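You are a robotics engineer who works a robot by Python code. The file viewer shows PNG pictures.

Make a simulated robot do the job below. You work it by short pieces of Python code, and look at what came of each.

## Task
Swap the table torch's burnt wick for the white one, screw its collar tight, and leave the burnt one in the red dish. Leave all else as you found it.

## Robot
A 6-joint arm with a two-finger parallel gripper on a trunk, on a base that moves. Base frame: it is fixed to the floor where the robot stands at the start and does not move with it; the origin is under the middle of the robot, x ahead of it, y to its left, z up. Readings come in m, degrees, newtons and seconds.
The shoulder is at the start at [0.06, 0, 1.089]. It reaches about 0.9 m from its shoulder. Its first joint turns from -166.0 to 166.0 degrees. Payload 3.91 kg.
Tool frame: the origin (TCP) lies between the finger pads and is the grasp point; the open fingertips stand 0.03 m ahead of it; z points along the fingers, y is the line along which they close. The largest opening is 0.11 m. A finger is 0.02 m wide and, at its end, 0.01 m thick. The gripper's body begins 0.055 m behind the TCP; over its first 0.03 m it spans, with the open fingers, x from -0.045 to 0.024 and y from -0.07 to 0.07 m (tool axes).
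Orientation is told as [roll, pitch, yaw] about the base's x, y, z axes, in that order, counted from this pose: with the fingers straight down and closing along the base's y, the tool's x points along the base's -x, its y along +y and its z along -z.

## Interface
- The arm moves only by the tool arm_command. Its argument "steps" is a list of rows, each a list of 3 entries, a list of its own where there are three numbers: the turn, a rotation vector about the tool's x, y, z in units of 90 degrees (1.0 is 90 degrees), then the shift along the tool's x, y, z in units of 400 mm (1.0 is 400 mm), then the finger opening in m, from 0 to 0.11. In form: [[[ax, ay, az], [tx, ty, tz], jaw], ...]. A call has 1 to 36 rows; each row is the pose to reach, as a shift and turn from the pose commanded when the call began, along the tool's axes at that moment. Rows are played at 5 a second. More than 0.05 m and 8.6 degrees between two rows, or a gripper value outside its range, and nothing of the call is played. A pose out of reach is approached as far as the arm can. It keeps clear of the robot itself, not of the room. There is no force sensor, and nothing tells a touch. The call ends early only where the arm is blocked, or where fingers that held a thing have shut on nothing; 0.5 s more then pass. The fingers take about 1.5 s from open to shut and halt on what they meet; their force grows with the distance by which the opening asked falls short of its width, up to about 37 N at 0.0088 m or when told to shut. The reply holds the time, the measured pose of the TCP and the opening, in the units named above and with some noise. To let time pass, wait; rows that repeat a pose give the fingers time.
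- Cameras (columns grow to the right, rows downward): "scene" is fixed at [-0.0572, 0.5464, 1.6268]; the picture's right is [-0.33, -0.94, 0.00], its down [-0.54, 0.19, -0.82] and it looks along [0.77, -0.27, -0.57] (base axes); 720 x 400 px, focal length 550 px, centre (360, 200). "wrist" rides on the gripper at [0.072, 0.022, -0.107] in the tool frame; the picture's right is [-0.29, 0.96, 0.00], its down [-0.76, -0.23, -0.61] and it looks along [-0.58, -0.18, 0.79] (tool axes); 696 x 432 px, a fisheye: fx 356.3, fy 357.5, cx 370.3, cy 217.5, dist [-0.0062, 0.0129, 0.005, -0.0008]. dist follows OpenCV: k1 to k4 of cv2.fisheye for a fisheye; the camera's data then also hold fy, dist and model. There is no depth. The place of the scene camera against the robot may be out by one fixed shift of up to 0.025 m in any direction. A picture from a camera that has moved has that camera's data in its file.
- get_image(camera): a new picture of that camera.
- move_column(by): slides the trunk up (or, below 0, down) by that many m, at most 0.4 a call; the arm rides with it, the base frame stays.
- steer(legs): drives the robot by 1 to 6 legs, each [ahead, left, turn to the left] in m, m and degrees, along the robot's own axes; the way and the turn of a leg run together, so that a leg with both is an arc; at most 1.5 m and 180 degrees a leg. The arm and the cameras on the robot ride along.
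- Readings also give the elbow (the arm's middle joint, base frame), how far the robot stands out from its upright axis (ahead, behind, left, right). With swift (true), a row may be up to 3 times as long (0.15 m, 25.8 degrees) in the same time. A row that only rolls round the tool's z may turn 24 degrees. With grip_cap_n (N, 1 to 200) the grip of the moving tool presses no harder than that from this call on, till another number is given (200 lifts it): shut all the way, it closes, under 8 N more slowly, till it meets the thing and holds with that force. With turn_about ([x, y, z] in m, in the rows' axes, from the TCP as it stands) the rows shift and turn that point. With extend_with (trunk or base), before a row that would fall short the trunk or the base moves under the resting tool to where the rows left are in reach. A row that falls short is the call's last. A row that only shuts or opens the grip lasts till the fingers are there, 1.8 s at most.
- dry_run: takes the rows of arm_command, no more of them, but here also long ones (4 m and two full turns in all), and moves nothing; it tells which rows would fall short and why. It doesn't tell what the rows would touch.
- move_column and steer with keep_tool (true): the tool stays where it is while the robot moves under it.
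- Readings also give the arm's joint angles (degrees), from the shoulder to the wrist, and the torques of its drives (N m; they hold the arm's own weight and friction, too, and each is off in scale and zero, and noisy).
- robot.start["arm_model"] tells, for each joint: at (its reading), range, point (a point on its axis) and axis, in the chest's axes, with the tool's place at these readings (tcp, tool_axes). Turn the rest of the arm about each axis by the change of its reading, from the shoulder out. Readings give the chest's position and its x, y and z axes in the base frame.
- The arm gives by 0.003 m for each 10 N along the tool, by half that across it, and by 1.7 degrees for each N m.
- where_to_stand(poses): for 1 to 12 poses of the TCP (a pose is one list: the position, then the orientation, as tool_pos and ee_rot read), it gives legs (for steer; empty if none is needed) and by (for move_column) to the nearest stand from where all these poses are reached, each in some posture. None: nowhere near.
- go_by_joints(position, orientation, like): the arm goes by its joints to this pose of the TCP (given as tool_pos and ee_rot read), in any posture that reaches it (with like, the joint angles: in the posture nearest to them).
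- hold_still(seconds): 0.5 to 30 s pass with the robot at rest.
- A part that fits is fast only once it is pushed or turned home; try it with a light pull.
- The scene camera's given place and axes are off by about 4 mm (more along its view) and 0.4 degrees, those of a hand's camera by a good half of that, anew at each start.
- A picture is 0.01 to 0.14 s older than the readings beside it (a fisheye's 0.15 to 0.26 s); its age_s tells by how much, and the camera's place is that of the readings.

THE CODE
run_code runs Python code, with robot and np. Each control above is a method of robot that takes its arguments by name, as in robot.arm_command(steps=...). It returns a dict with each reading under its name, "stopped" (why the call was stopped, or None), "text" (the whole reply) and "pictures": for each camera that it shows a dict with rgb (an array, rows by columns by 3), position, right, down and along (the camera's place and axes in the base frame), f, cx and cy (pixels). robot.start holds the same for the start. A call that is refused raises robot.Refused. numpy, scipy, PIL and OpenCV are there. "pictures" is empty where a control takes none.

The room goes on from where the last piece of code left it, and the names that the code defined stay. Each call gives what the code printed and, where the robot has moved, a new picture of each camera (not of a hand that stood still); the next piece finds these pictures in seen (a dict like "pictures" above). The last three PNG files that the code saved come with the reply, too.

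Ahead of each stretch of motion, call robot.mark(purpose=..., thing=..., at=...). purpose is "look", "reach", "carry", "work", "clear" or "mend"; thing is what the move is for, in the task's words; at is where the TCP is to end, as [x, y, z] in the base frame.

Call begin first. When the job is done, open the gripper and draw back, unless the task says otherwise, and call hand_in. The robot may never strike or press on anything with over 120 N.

Request:
begin()

```text
The code runs in /workdir/runs/start0.
t: 0.0
tool_pos: [0.4659, -0.0214, 1.1699]
ee_rot: [0.0, 0.0, 0.0]
gripper_width: 0.11
joint angles: [3.2, 16.8, 0.0, 80.2, 0.0, 83.0, -3.2]
joint torques: [0.07, -10.5, -0.3, -6.91, 0.02, 0.0, 0.13]
elbow: [0.1372, -0.0035, 1.4445]
trunk travel left (down, up): [-0.529, 0.061]
robot x, y, heading: [-0.0022, -0.0019, -0.1]
stands out: [0.511, 0.296, 0.296, 0.296]
chest position: [0.0004, 0.0012, 1.0895]
chest axes: [[1.0, 0.0, -0.0005], [0.0, 1.0, -0.0004], [0.0005, 0.0004, 1.0]]
at 0 s; pictures: scene, wrist
```

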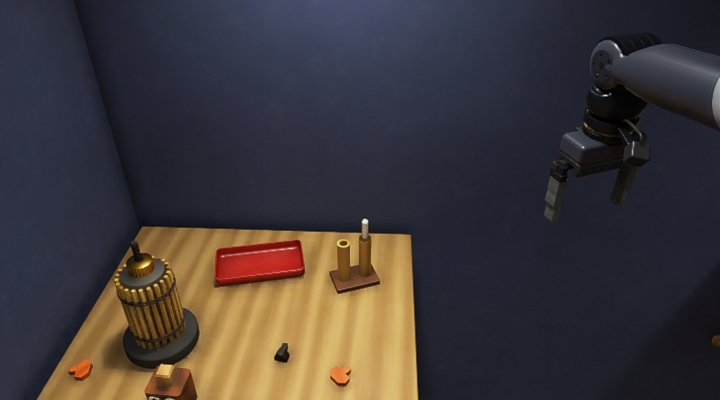

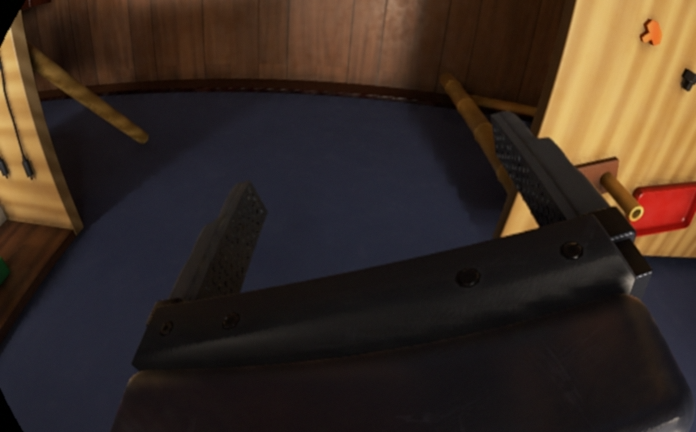

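```python
import numpy as np, cv2
from PIL import Image
s=robot.start
for k,v in s.items():
    if k!='pictures': print(k, v)
for k,p in s['pictures'].items():
    print(k,{a:b for a,b in p.items() if a!='rgb'})
im=s['pictures']['scene']['rgb']
def crop(im,x0,y0,x1,y1,sc,name):
    c=Image.fromarray(im[y0:y1,x0:x1]).resize(((x1-x0)*sc,(y1-y0)*sc),Image.BICUBIC); c.save(name)
crop(im,90,225,230,400,6,'a.png')
crop(im,200,205,420,400,5,'b.png')
```

```text
stopped None
text t: 0.0
tool_pos: [0.4659, -0.0214, 1.1699]
ee_rot: [0.0, 0.0, 0.0]
gripper_width: 0.11
joint angles: [3.2, 16.8, 0.0, 80.2, 0.0, 83.0, -3.2]
joint torques: [0.07, -10.5, -0.3, -6.91, 0.02, 0.0, 0.13]
elbow: [0.1372, -0.0035, 1.4445]
trunk travel left (down, up): [-0.529, 0.061]
robot x, y, heading: [-0.0022, -0.0019, -0.1]
stands out: [0.511, 0.296, 0.296, 0.296]
chest position: [0.0004, 0.0012, 1.0895]
chest axes: [[1.0, 0.0, -0.0005], [0.0, 1.0, -0.0004], [0.0005, 0.0004, 1.0]]
t 0.0
tool_pos [0.4659, -0.0214, 1.1699]
ee_rot [0.0, 0.0, 0.0]
gripper_width 0.11
joint angles [3.2, 16.8, 0.0, 80.2, 0.0, 83.0, -3.2]
joint torques [0.07, -10.5, -0.3, -6.91, 0.02, 0.0, 0.13]
elbow [0.1372, -0.0035, 1.4445]
trunk travel left (down, up) [-0.529, 0.061]
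robot x, y, heading [-0.0022, -0.0019, -0.1]
stands out [0.511, 0.296, 0.296, 0.296]
chest position [0.0004, 0.0012, 1.0895]
chest axes [[1.0, 0.0, -0.0005], [0.0, 1.0, -0.0004], [0.0005, 0.0004, 1.0]]
arm_model {'at': [3.24, 16.83, 0.0, 80.21, 0.0, 82.96, -3.24], 'range': [[-164.0, 164.0], [-84.0, 118.0], [0.0, 0.0], [2.0, 152.0], [-164.0, 164.0], [-115.0, 115.0], [-172.0, 172.0]], 'point': [[0.0595, -0.0004, -0.1654], [0.0594, -0.0004, 0.0002], [0.091, -0.0023, 0.1047], [0.1358, -0.0049, 0.3573], [0.2387, -0.0107, 0.3144], [0.4651, -0.0235, 0.2865], [0.4652, -0.0235, 0.2165]], 'axis': [[0.0005, 0.0004, -1.0], [0.0565, 0.9984, 0.0004], [0.0, 0.0, 0.0], [0.0565, 0.9984, 0.0004], [0.9909, -0.056, -0.1221], [0.0565, 0.9984, 0.0004], [0.0006, 0.0003, -1.0]], 'slides': [False, False, False, False, False, False, False], 'tcp': [0.4652, -0.0235, 0.0815], 'tool_axes': [[-1.0, 0.0, -0.0006], [0.0, 1.0, 0.0003], [0.0006, 0.0003, -1.0]]}
scene {'position': array([-0.0572,  0.5464,  1.6268]), 'right': array([-0.3336, -0.9427,  0.    ]), 'down': array([-0.5385,  0.1906, -0.8208]), 'along': array([ 0.7738, -0.2738, -0.5712]), 'f': 549.5, 'cx': 360.0, 'cy': 200.0, 'age_s': 0.069}
wrist {'position': array([ 0.3947, -0.0017,  1.278 ]), 'right': array([ 2.899e-01,  9.571e-01, -4.000e-04]), 'down': array([ 0.7602, -0.2301,  0.6075]), 'along': array([ 0.5814, -0.1765, -0.7943]), 'f': 356.3, 'cx': 370.3, 'cy': 217.5, 'fy': 357.5, 'dist': array([-0.0062,  0.0129,  0.005 , -0.0008]), 'model': 'fisheye', 'age_s': 0.193}
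at 0 s; pictures: a.png, b.png
```

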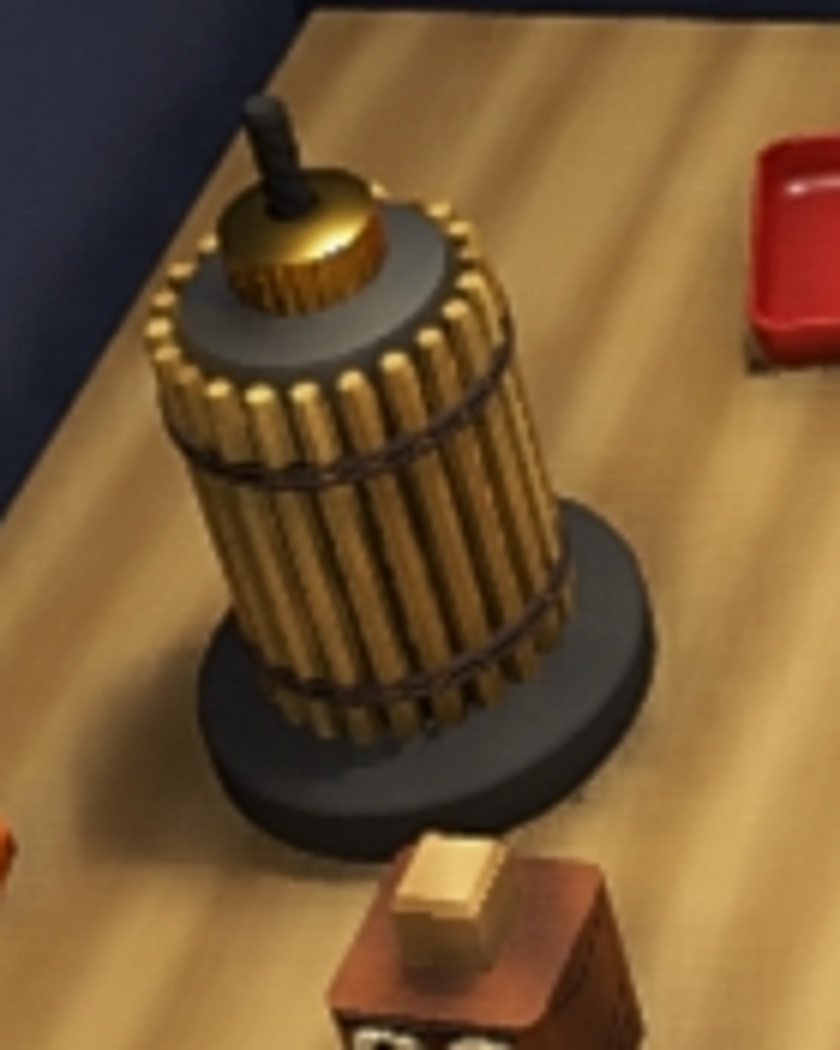

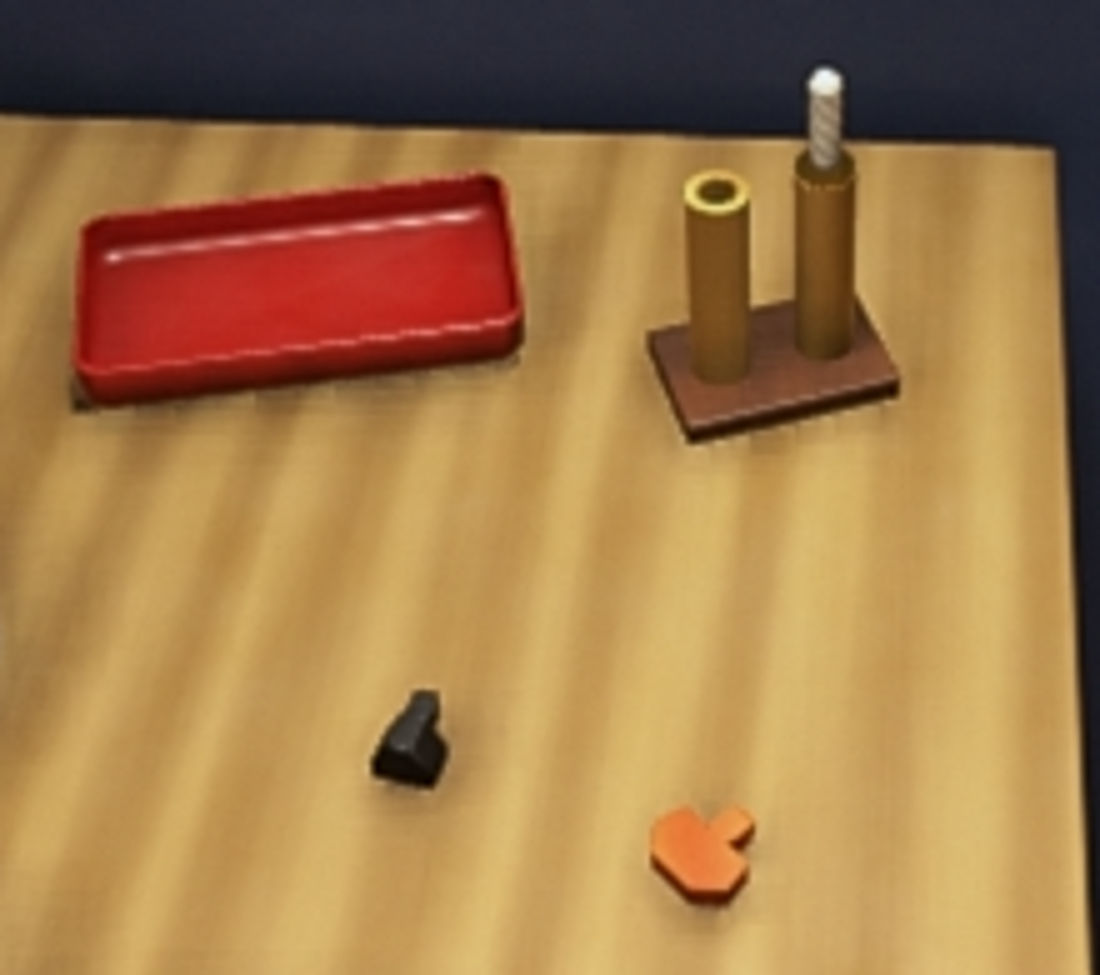

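```python
from scipy.spatial.transform import Rotation as Rot
def ray(p,u,v):
    if p.get('model')=='fisheye':
        K=np.array([[p['f'],0,p['cx']],[0,p['fy'],p['cy']],[0,0,1.]])
        xd=(u-p['cx'])/p['f']; yd=(v-p['cy'])/p['fy']; td=np.hypot(xd,yd); k=p['dist']; t=td
        for i in range(20):
            t=td/(1+k[0]*t**2+k[1]*t**4+k[2]*t**6+k[3]*t**8)
        d=np.array([np.sin(t)*xd/td,np.sin(t)*yd/td,np.cos(t)]) if td>1e-9 else np.array([0,0,1.])
    else:
        d=np.array([(u-p['cx'])/p['f'],(v-p['cy'])/p['f'],1.])
    w=d[0]*np.array(p['right'])+d[1]*np.array(p['down'])+d[2]*np.array(p['along'])
    return np.array(p['position'],float),w/np.linalg.norm(w)
def proj(p,X):
    X=np.atleast_2d(X)-np.array(p['position'])
    x=X@np.array(p['right']);y=X@np.array(p['down']);z=X@np.array(p['along'])
    if p.get('model')=='fisheye':
        r=np.hypot(x,y);t=np.arctan2(r,z);k=p['dist'];td=t*(1+k[0]*t**2+k[1]*t**4+k[2]*t**6+k[3]*t**8)
        return np.c_[p['cx']+p['f']*td*x/r,p['cy']+p['fy']*td*y/r]
    return np.c_[p['cx']+p['f']*x/z,p['cy']+p['f']*y/z]
def tri(rs):
    A=np.zeros((3,3));b=np.zeros(3)
    for o,d in rs:
        M=np.eye(3)-np.outer(d,d);A+=M;b+=M@o
    X=np.linalg.solve(A,b)
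    return X,[round(float(np.linalg.norm(np.cross(X-o,d))),4) for o,d in rs]
def onz(p,u,v,z):
    o,d=ray(p,u,v);return o+d*(z-o[2])/d[2]
np.set_printoptions(precision=4,suppress=True)
S0=s['pictures']['scene'];W0=s['pictures']['wrist']
crop(W0['rgb'],536,0,696,270,4,'a.png')
crop(W0['rgb'],0,0,200,380,3,'b.png')
print(tri([ray(S0,343.4,243.4),ray(W0,636,212.5)]))
print(tri([ray(S0,340.5,375),ray(W0,652,32)]))
print(tri([ray(S0,411,234.6),ray(W0,497,240)]))
```

```text
(array([0.746 , 0.2971, 0.9385]), [0.0006, 0.0006])
(array([0.5159, 0.3772, 0.8454]), [0.0028, 0.0028])
(array([0.846 , 0.0986, 0.8257]), [0.0058, 0.0058])
at 0 s; pictures: a.png, b.png
```

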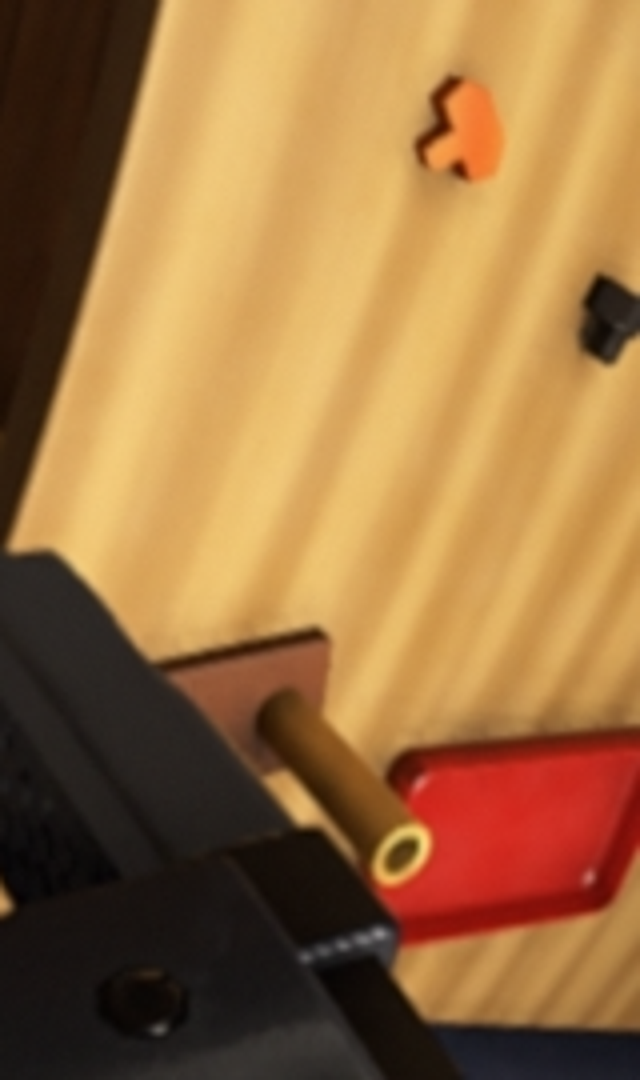

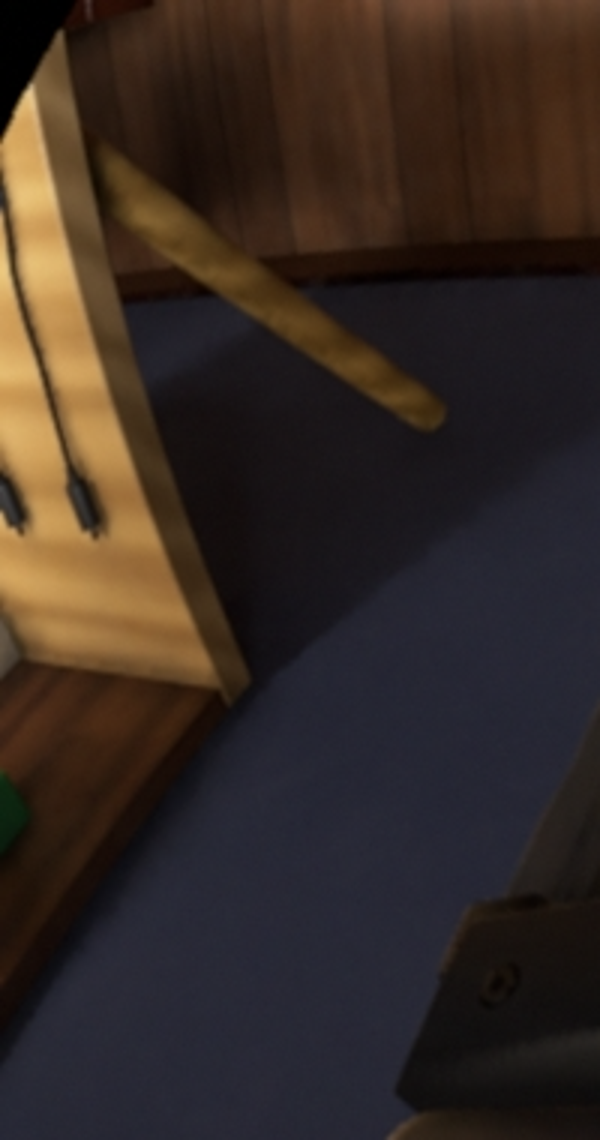

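```python
zt=0.838
for n,uv in dict(farL=(142,226.5),farR=(411,234.6),nearR=(418,399),nearL=(38,399),torchbase=(161,340),dishc=(260,266),dish1=(215.5,286),dish2=(304,277),stand=(355,279),blk=(282,356),fl1=(341,377),fl2=(80,371)).items():
    print(n,onz(S0,*uv,zt))
for z in (1.0,1.02,1.04,1.06): print(z,onz(S0,140.2,261.5,z), onz(S0,134,242,z+0.04))
for n,uv in dict(w1=(100,98),w2=(300,93),w3=(440,103),leg=(447,78),leg2=(143,138)).items(): print(n,onz(W0,*uv,0.0))
for n,uv in dict(e1=(577,0),e2=(538,135),o1=(12,25),o2=(75,232)).items(): print(n,onz(W0,*uv,zt))
# top-down
xs=np.arange(1.3,-0.1,-0.0015); ys=np.arange(1.1,-0.7,-0.0015)
X,Y=np.meshgrid(xs,ys,indexing='ij')
P=np.c_[X.ravel(),Y.ravel(),np.full(X.size,zt)]
out=[]
for p in (S0,W0):
    uv=proj(p,P).astype(np.float32)
    out.append(cv2.remap(p['rgb'],uv[:,0].reshape(X.shape),uv[:,1].reshape(X.shape),cv2.INTER_CUBIC))
Image.fromarray(out[0]).save('a.png');Image.fromarray(out[1]).save('b.png')
```

```text
farL [1.0795 0.6877 0.838 ]
farR [0.8406 0.1041 0.838 ]
nearR [0.4365 0.27   0.838 ]
nearL [0.6461 0.8622 0.838 ]
torchbase [0.7084 0.6638 0.838 ]
dishc [0.8494 0.4529 0.838 ]
dish1 [0.8191 0.5508 0.838 ]
dish2 [0.7846 0.3728 0.838 ]
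stand [0.7433 0.2742 0.838 ]
blk [0.5983 0.4622 0.838 ]
fl1 [0.5204 0.3767 0.838 ]
fl2 [0.6835 0.8001 0.838 ]
1.0 [0.7434 0.6642 1.    ] [0.748  0.6653 1.04  ]
1.02 [0.7179 0.6604 1.02  ] [0.7205 0.6613 1.06  ]
1.04 [0.6924 0.6567 1.04  ] [0.6931 0.6572 1.08  ]
1.06 [0.6668 0.6529 1.06  ] [0.6656 0.6532 1.1   ]
w1 [ 0.3473 -1.2396  0.    ]
w2 [ 0.6971 -0.3676  0.    ]
w3 [0.8876 0.1232 0.    ]
leg [0.797  0.1699 0.    ]
leg2 [ 0.6112 -1.1265  0.    ]
e1 [0.4608 0.2528 0.838 ]
e2 [0.6442 0.1741 0.838 ]
o1 [ 0.1778 -0.5386  0.838 ]
o2 [ 0.5721 -0.7112  0.838 ]
at 0 s; pictures: a.png, b.png
```

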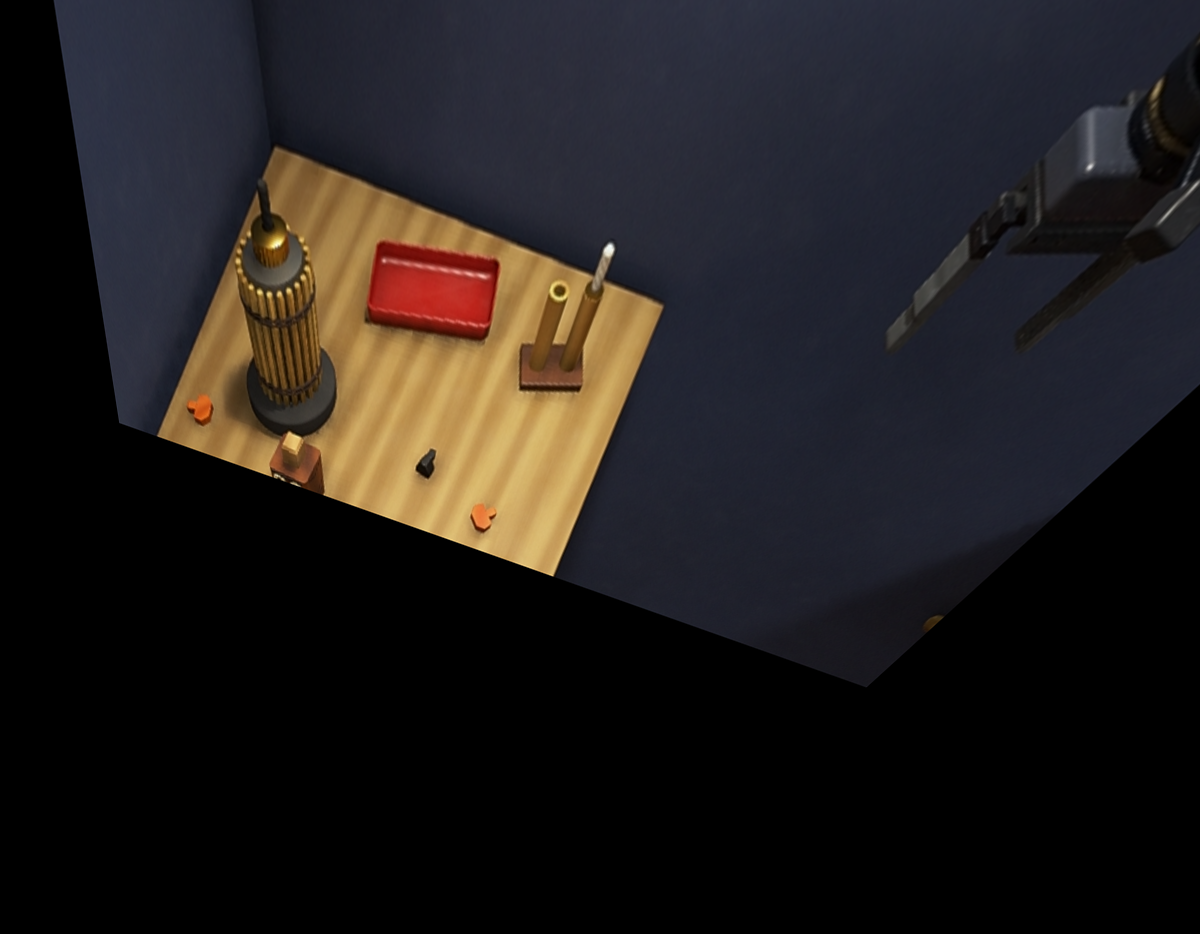

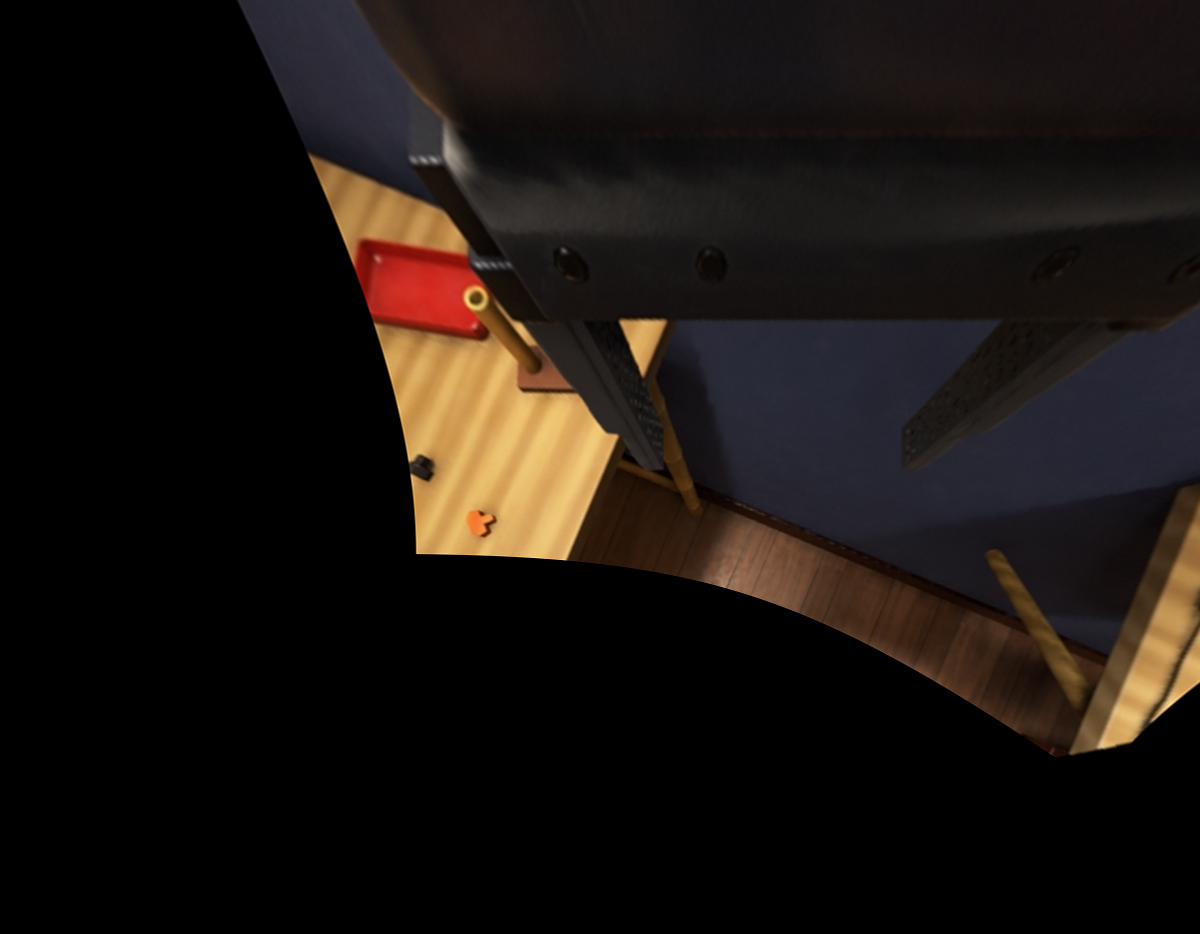

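```python
poses=[[0.70,0.658,1.04,0,0,0],[0.70,0.658,1.22,0,0,0],[0.745,0.255,0.98,0,0,0],[0.745,0.255,1.12,0,0,0],[0.84,0.45,0.89,0,0,0]]
r=robot.where_to_stand(poses=poses); print(r)
r=robot.where_to_stand(poses=poses[:2]); print(r)
tv=np.array([0.925,-0.38]);nv=np.array([0.38,0.925])
ims=[robot.get_image(camera='scene') for i in range(8)]
print(ims[0].keys())
avg=np.mean([i['pictures']['scene']['rgb'].astype(float) for i in ims],0).round().astype(np.uint8)
S0avg=avg
crop(avg,110,232,180,300,14,'a.png');crop(avg,325,212,385,296,12,'b.png');crop(avg,530,20,720,240,4,'c.png')
print(ims[-1]['text'])
```

```text
{'stopped': None, 'text': 'legs: None\nby: None', 'legs': None, 'by': None, 'pictures': {}}
{'stopped': None, 'text': 'legs: None\nby: None', 'legs': None, 'by': None, 'pictures': {}}
dict_keys(['stopped', 'text', 'taken', 'pictures'])
taken
at 0 s; pictures: scene, wrist, a.png, b.png, c.png
```

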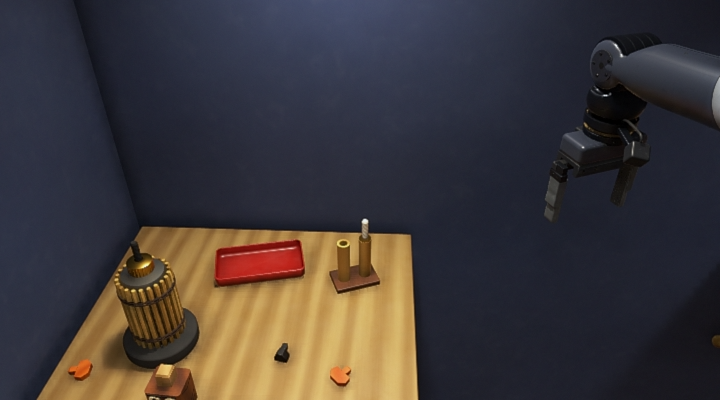

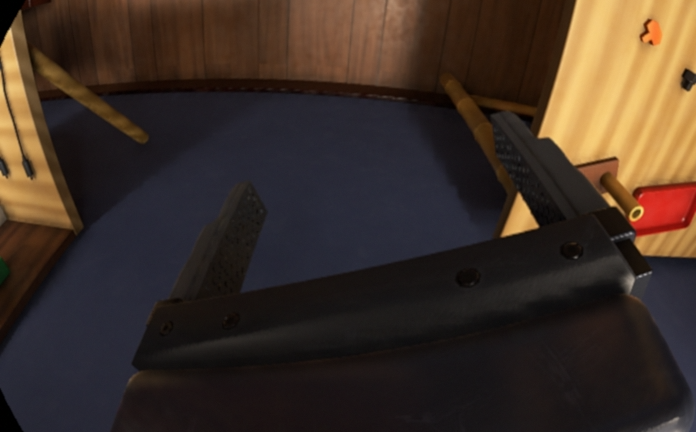

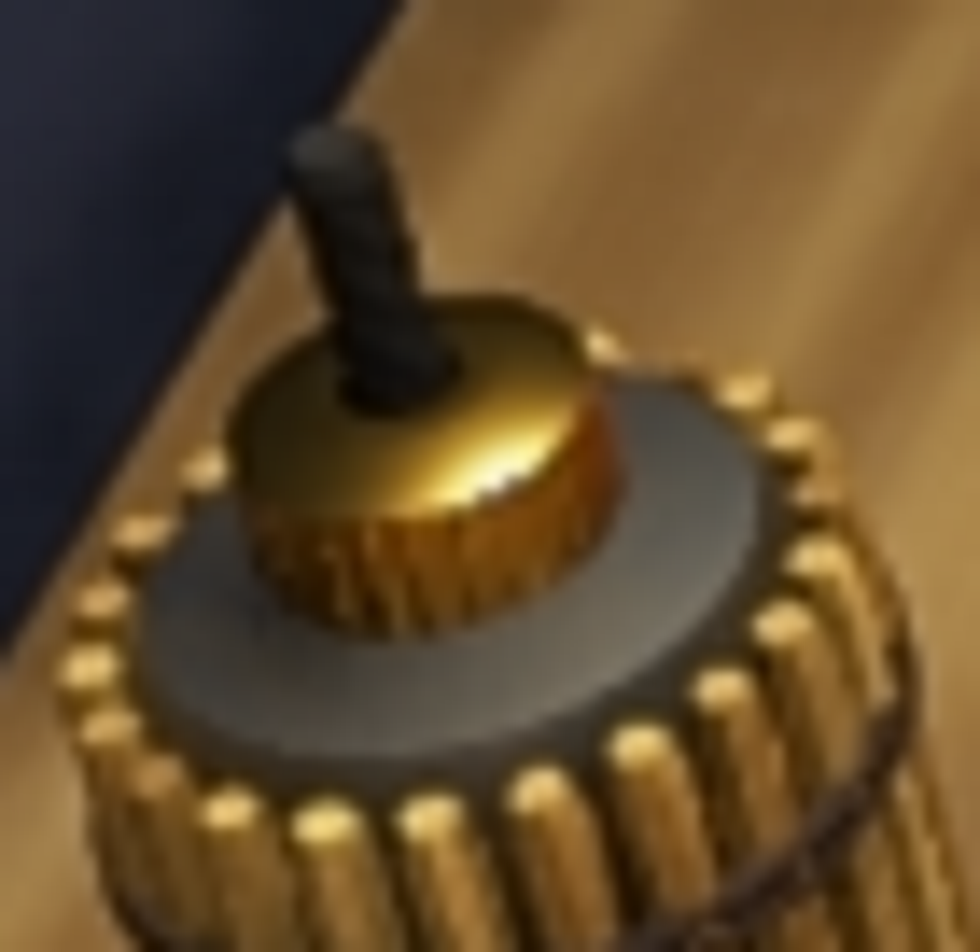

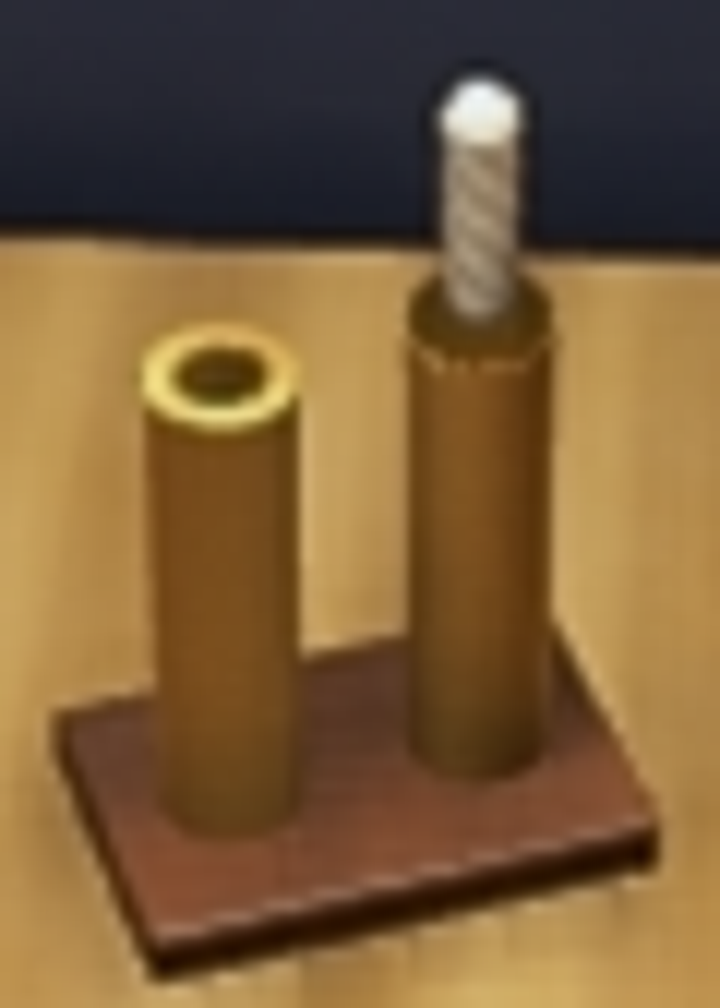

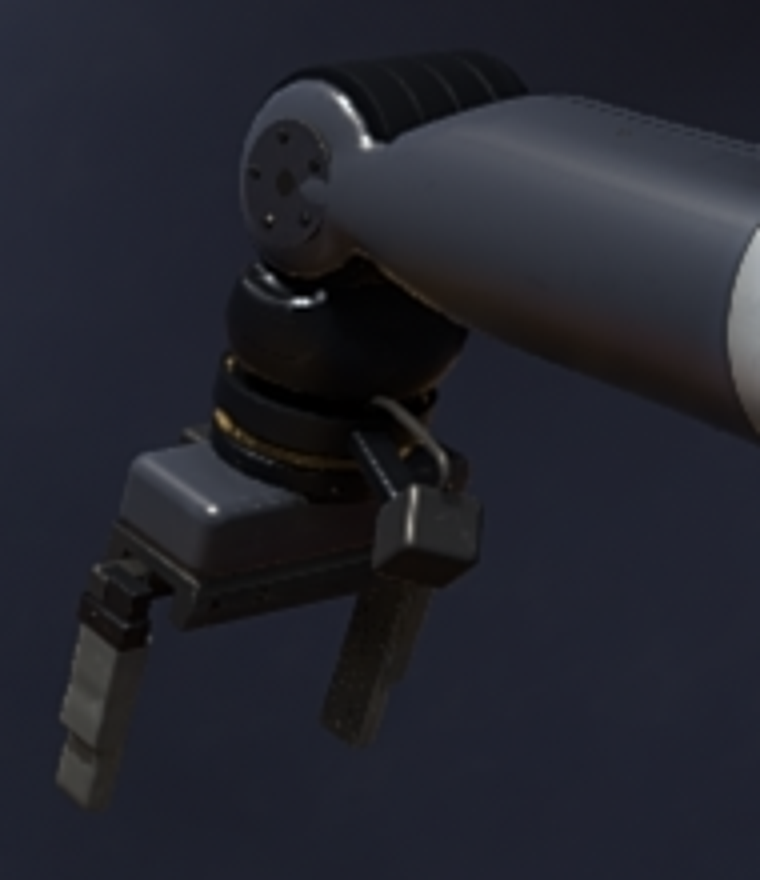

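```python
for i in range(4):
    p=robot.get_image(camera='wrist')['pictures']['wrist'];print(p['position'],p['right'],p['along'])
AM=s['arm_model']
def fk(q,full=False):
    R=np.eye(3);t=np.zeros(3);pts=[]
    for i in range(7):
        a=np.array(AM['axis'][i]);pt=np.array(AM['point'][i])
        pts.append(R@pt+t)
        if np.linalg.norm(a)<.5: continue
        Ri=Rot.from_rotvec(a/np.linalg.norm(a)*np.radians(q[i]-AM['at'][i])).as_matrix()
        t=t+R@(pt-Ri@pt);R=R@Ri
    out=(R@np.array(AM['tcp'])+t,R@np.array(AM['tool_axes']).T)
    return out+(pts,) if full else out
R0=np.diag([-1.,1,-1])
def Rrpy(r,p,y): return Rot.from_euler('xyz',[r,p,y],degrees=True).as_matrix()@R0
def rpy(R): return Rot.from_matrix(R@R0.T).as_euler('xyz',degrees=True)
def rows_of(poses,p0,Rc):
    rows=[]
    for p,R,j in poses:
        rv=Rot.from_matrix(Rc.T@R).as_rotvec()/(np.pi/2)
        rows.append([rv.tolist(),(Rc.T@(np.array(p)-p0)/0.4).tolist(),float(j)])
    return rows
p0=np.array(s['tool_pos']);Rc=Rrpy(*s['ee_rot'])
for x,z in ((0.70,0.99),(0.72,0.99),(0.74,0.99),(0.66,1.16),(0.68,1.16),(0.70,1.16),(0.74,0.88),(0.755,0.88)):
    r=robot.dry_run(steps=rows_of([([x,0,z],Rrpy(0,0,0),0.11)],p0,Rc));print(x,z,r['text'])
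```

```text
[ 0.3947 -0.0017  1.278 ] [ 0.2899  0.9571 -0.0004] [ 0.5814 -0.1765 -0.7943]
[ 0.3947 -0.0017  1.278 ] [ 0.2899  0.9571 -0.0004] [ 0.5814 -0.1765 -0.7943]
[ 0.3947 -0.0017  1.278 ] [ 0.2899  0.9571 -0.0004] [ 0.5814 -0.1765 -0.7943]
[ 0.3947 -0.0017  1.278 ] [ 0.2899  0.9571 -0.0004] [ 0.5814 -0.1765 -0.7943]
0.7 0.99 every row is in reach
0.72 0.99 every row is in reach
0.74 0.99 every row is in reach
0.66 1.16 every row is in reach
0.68 1.16 every row is in reach
0.7 1.16 every row is in reach
0.74 0.88 every row is in reach
0.755 0.88 every row is in reach
at 0 s; pictures: scene, wrist
```

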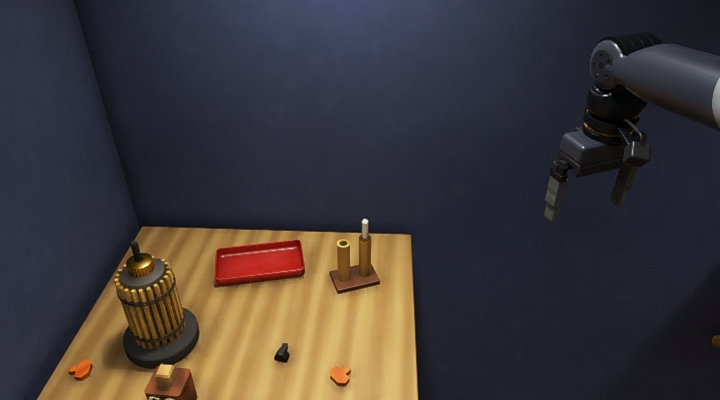

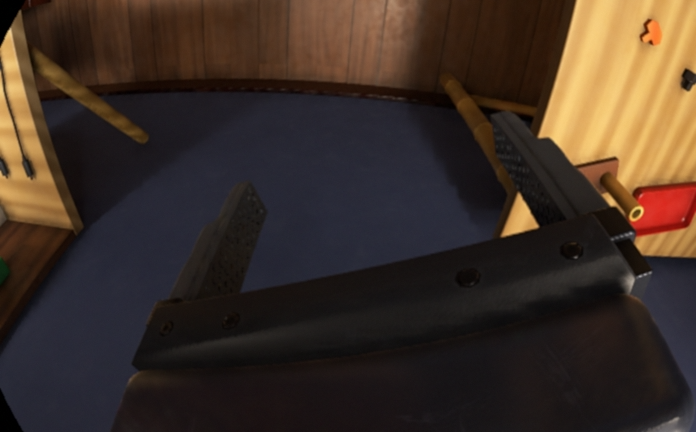

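```python
robot.mark(purpose="reach",thing="table torch",at=[0.316,0.343,1.17])
r=robot.steer(legs=[[0,0,50]]);print(r['text'])
```

```text
t: 2.6
tool_pos: [0.3239, 0.3373, 1.1708]
ee_rot: [-0.1, 0.0, 49.1]
gripper_width: 0.11
joint angles: [3.3, 16.8, 0.0, 80.2, -0.1, 83.0, -3.3]
joint torques: [0.42, -10.54, -0.18, -6.7, 0.12, -0.01, 0.03]
elbow: [0.0913, 0.1001, 1.4466]
trunk travel left (down, up): [-0.529, 0.061]
robot x, y, heading: [0.0006, 0.0013, 49.3]
stands out: [0.511, 0.296, 0.296, 0.296]
chest position: [-0.0, 0.0015, 1.0895]
chest axes: [[0.6552, 0.7555, -0.0005], [-0.7555, 0.6552, -0.0004], [0.0, 0.0006, 1.0]]
at 3 s; pictures: scene, wrist
```

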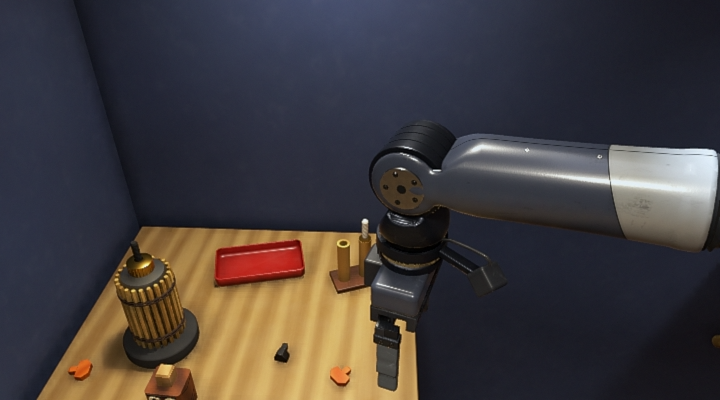

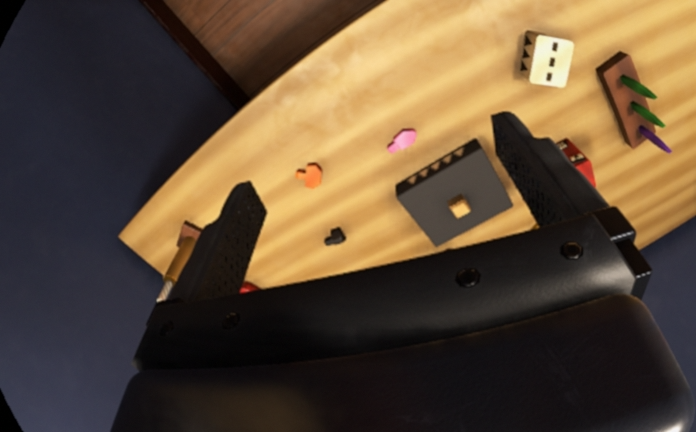

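```python
W1=seen['wrist'];S1=seen['scene']
print(tri([ray(W0,652,32),ray(W1,311,175)]), tri([ray(S0,340.5,375),ray(W1,311,175)]))
print(tri([ray(S0,411,234.6),ray(W1,118.5,237)]))
def topdown(p,z,name,tr=(-0.5,0.9),nr=(1.15,0.2),st=0.00125):
    ts=np.arange(tr[0],tr[1],st);ns=np.arange(nr[0],nr[1],-st)
    N,T=np.meshgrid(ns,ts,indexing='ij')
    XY=T.ravel()[:,None]*tv+N.ravel()[:,None]*nv
    uv=proj(p,np.c_[XY,np.full(T.size,z)]).astype(np.float32)
    o=cv2.remap(p['rgb'],uv[:,0].reshape(T.shape),uv[:,1].reshape(T.shape),cv2.INTER_CUBIC)
    for t in np.arange(np.ceil(tr[0]*10)/10,tr[1],0.1):
        x=int((t-tr[0])/st);cv2.line(o,(x,0),(x,12),(255,255,255),1);cv2.putText(o,'%.1f'%t,(x+2,24),0,0.4,(255,255,255))
    for n in np.arange(np.ceil(nr[1]*10)/10,nr[0],0.1):
        y=int((nr[0]-n)/st);cv2.line(o,(0,y),(12,y),(255,255,255),1);cv2.putText(o,'%.1f'%n,(14,y),0,0.4,(255,255,255))
    Image.fromarray(o).save(name)
topdown(W1,zt,'a.png');topdown(S0,zt,'b.png');crop(W0['rgb'],420,50,580,250,5,'c.png')
```

```text
(array([0.5083, 0.3577, 0.8659]), [0.0007, 0.0007]) (array([0.5497, 0.368 , 0.8015]), [0.0016, 0.0016])
(array([0.9021, 0.0676, 0.7927]), [0.0102, 0.0102])
at 3 s; pictures: a.png, b.png, c.png
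```

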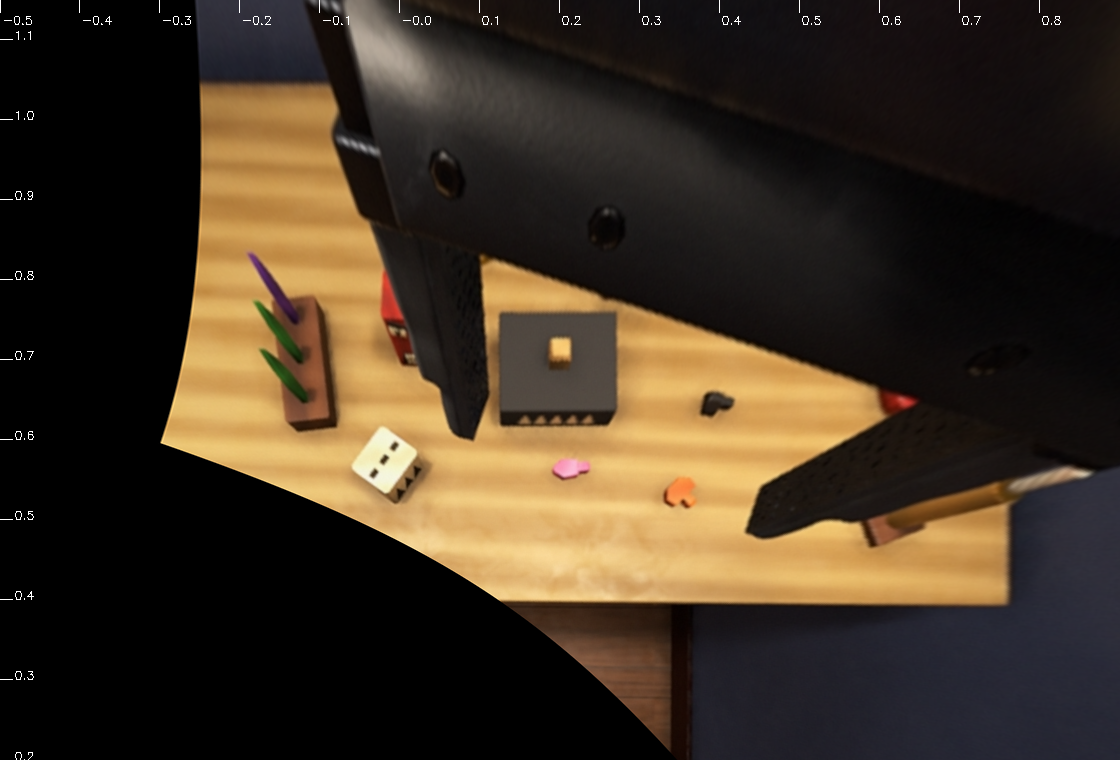

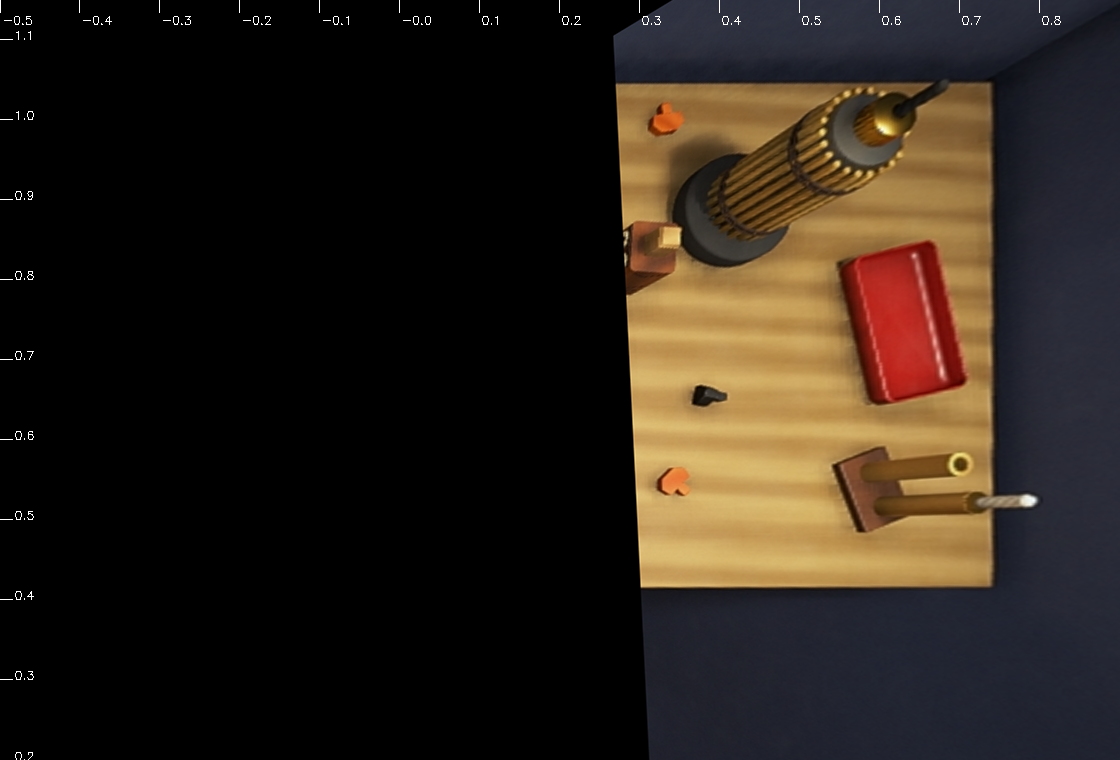

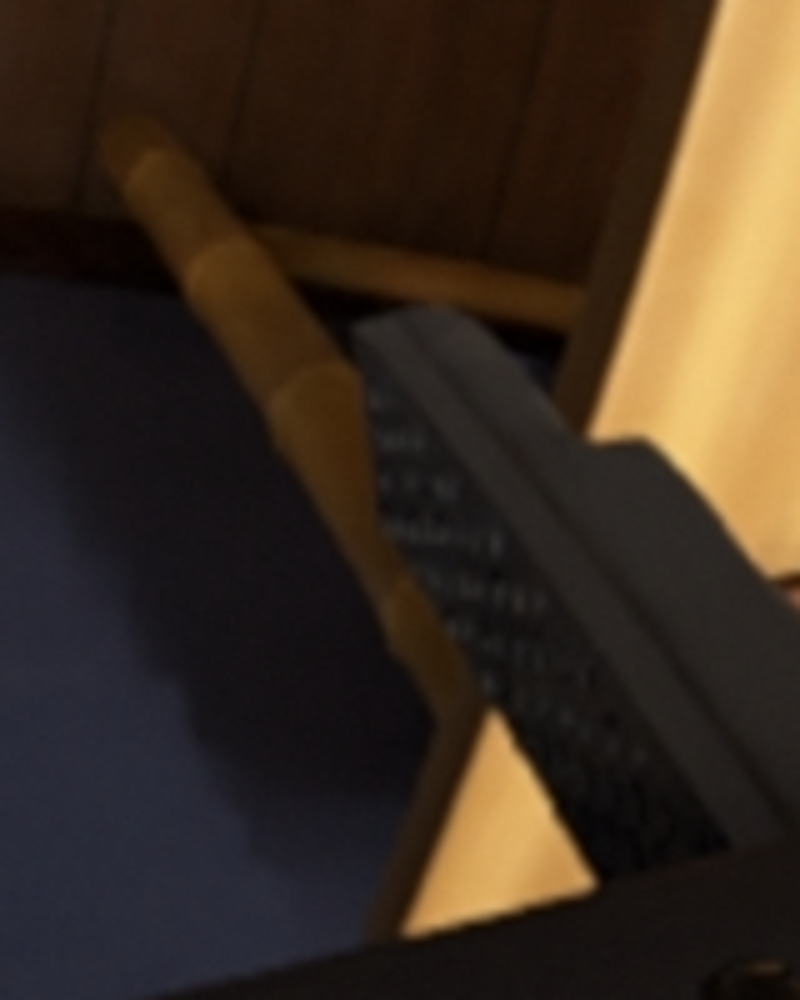

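```python
def XY(t,n): return t*tv+n*nv
def TN(p): return np.array([np.dot(p[:2],tv),np.dot(p[:2],nv)]+list(p[2:]))
def leg_to(cur,xy,hd):
    th=np.radians(hd-cur[2]);h=np.radians(cur[2])
    d=np.array([[np.cos(h),np.sin(h)],[-np.sin(h),np.cos(h)]])@(np.array(xy)-np.array(cur[:2]))
    if abs(th)>1e-4:
        V=np.array([[np.sin(th),-(1-np.cos(th))],[1-np.cos(th),np.sin(th)]])/th
        d=np.linalg.solve(V,d)
    return [float(d[0]),float(d[1]),float(np.degrees(th))]
HD=np.degrees(np.arctan2(nv[1],nv[0]))
lg=leg_to([0,0.0015,49.1],XY(0.32,0.09),HD);print(lg)
robot.mark(purpose="reach",thing="table torch",at=[*XY(0.343,0.556).tolist(),1.17])
r=robot.steer(legs=[lg]);print(r['text'])
```

```text
[0.13977761878723316, -0.3034062910177793, 18.566611562236652]
t: 4.9
tool_pos: [0.5254, 0.3811, 1.17]
ee_rot: [-0.1, 0.1, 68.0]
gripper_width: 0.11
joint angles: [3.3, 16.8, 0.0, 80.2, 0.0, 83.0, -3.3]
joint torques: [-0.13, -10.61, -0.05, -6.68, -0.15, -0.05, 0.15]
elbow: [0.3847, 0.0799, 1.4488]
trunk travel left (down, up): [-0.529, 0.061]
robot x, y, heading: [0.3297, -0.0462, 67.8]
stands out: [0.511, 0.296, 0.296, 0.296]
chest position: [0.3285, -0.0411, 1.089]
chest axes: [[0.3748, 0.9271, -0.0004], [-0.9271, 0.3748, -0.0007], [-0.0005, 0.0006, 1.0]]
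at 5 s; pictures: scene, wrist
```

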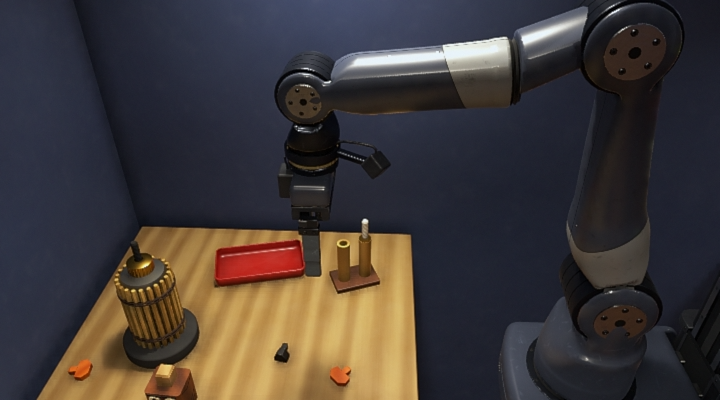

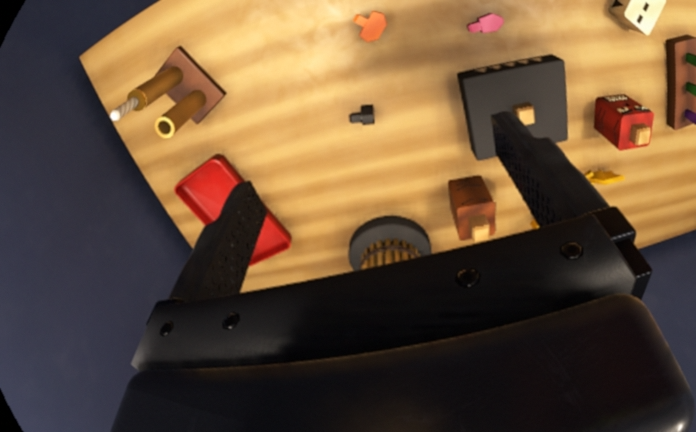

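```python
def grab(cam,n=6):
    ps=[robot.get_image(camera=cam)['pictures'][cam] for i in range(n)]
    p=dict(ps[-1]);p['rgb']=np.mean([q['rgb'].astype(float) for q in ps],0).round().astype(np.uint8);return p
W2=grab('wrist');S2=grab('scene')
for z in (0.88,0.92,0.95): print(TN(onz(S2,501,355,z)),TN(onz(S2,520,323,z)))
def gcrop(im,x0,y0,x1,y1,sc,name=None,marks=(),step=10,curves=()):
    x0=max(0,x0);y0=max(0,y0);x1=min(im.shape[1],x1);y1=min(im.shape[0],y1)
    c=cv2.resize(im[y0:y1,x0:x1],None,fx=sc,fy=sc,interpolation=cv2.INTER_CUBIC).copy()
    f=lambda u,v:(int(round((u-x0+0.5)*sc-0.5)),int(round((v-y0+0.5)*sc-0.5)))
    for x in range(-(-x0//step)*step,x1,step):
        a=f(x,y0)[0];cv2.line(c,(a,0),(a,8),(0,255,255),1);cv2.putText(c,str(x),(a-12,20),0,0.38,(0,255,255))
    for y in range(-(-y0//step)*step,y1,step):
        a=f(x0,y)[1];cv2.line(c,(0,a),(8,a),(0,255,255),1);cv2.putText(c,str(y),(10,a+4),0,0.38,(0,255,255))
    for u,v in marks: cv2.drawMarker(c,f(u,v),(0,255,0),cv2.MARKER_CROSS,9,1)
    for cu in curves:
        for u,v in cu: cv2.circle(c,f(u,v),1,(0,255,0),-1)
    if name: Image.fromarray(c).save(name)
    return c
gcrop(W2['rgb'],70,35,250,205,6,'a.png')
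gcrop(W2['rgb'],335,0,515,135,6,'b.png')
gcrop(W1['rgb'],285,115,435,255,6,'c.png')
print(W2['position'],W2['along'],W2['right'])
```

```text
[0.3643 0.2758 0.88  ] [0.4384 0.2301 0.88  ]
[0.3308 0.2869 0.92  ] [0.401  0.2437 0.92  ]
[0.3057 0.2953 0.95  ] [0.3729 0.2538 0.95  ]
[0.4781 0.321  1.2771] [ 0.3831  0.4728 -0.7935] [-0.7784  0.6276 -0.0019]
at 5 s; pictures: a.png, b.png, c.png
```

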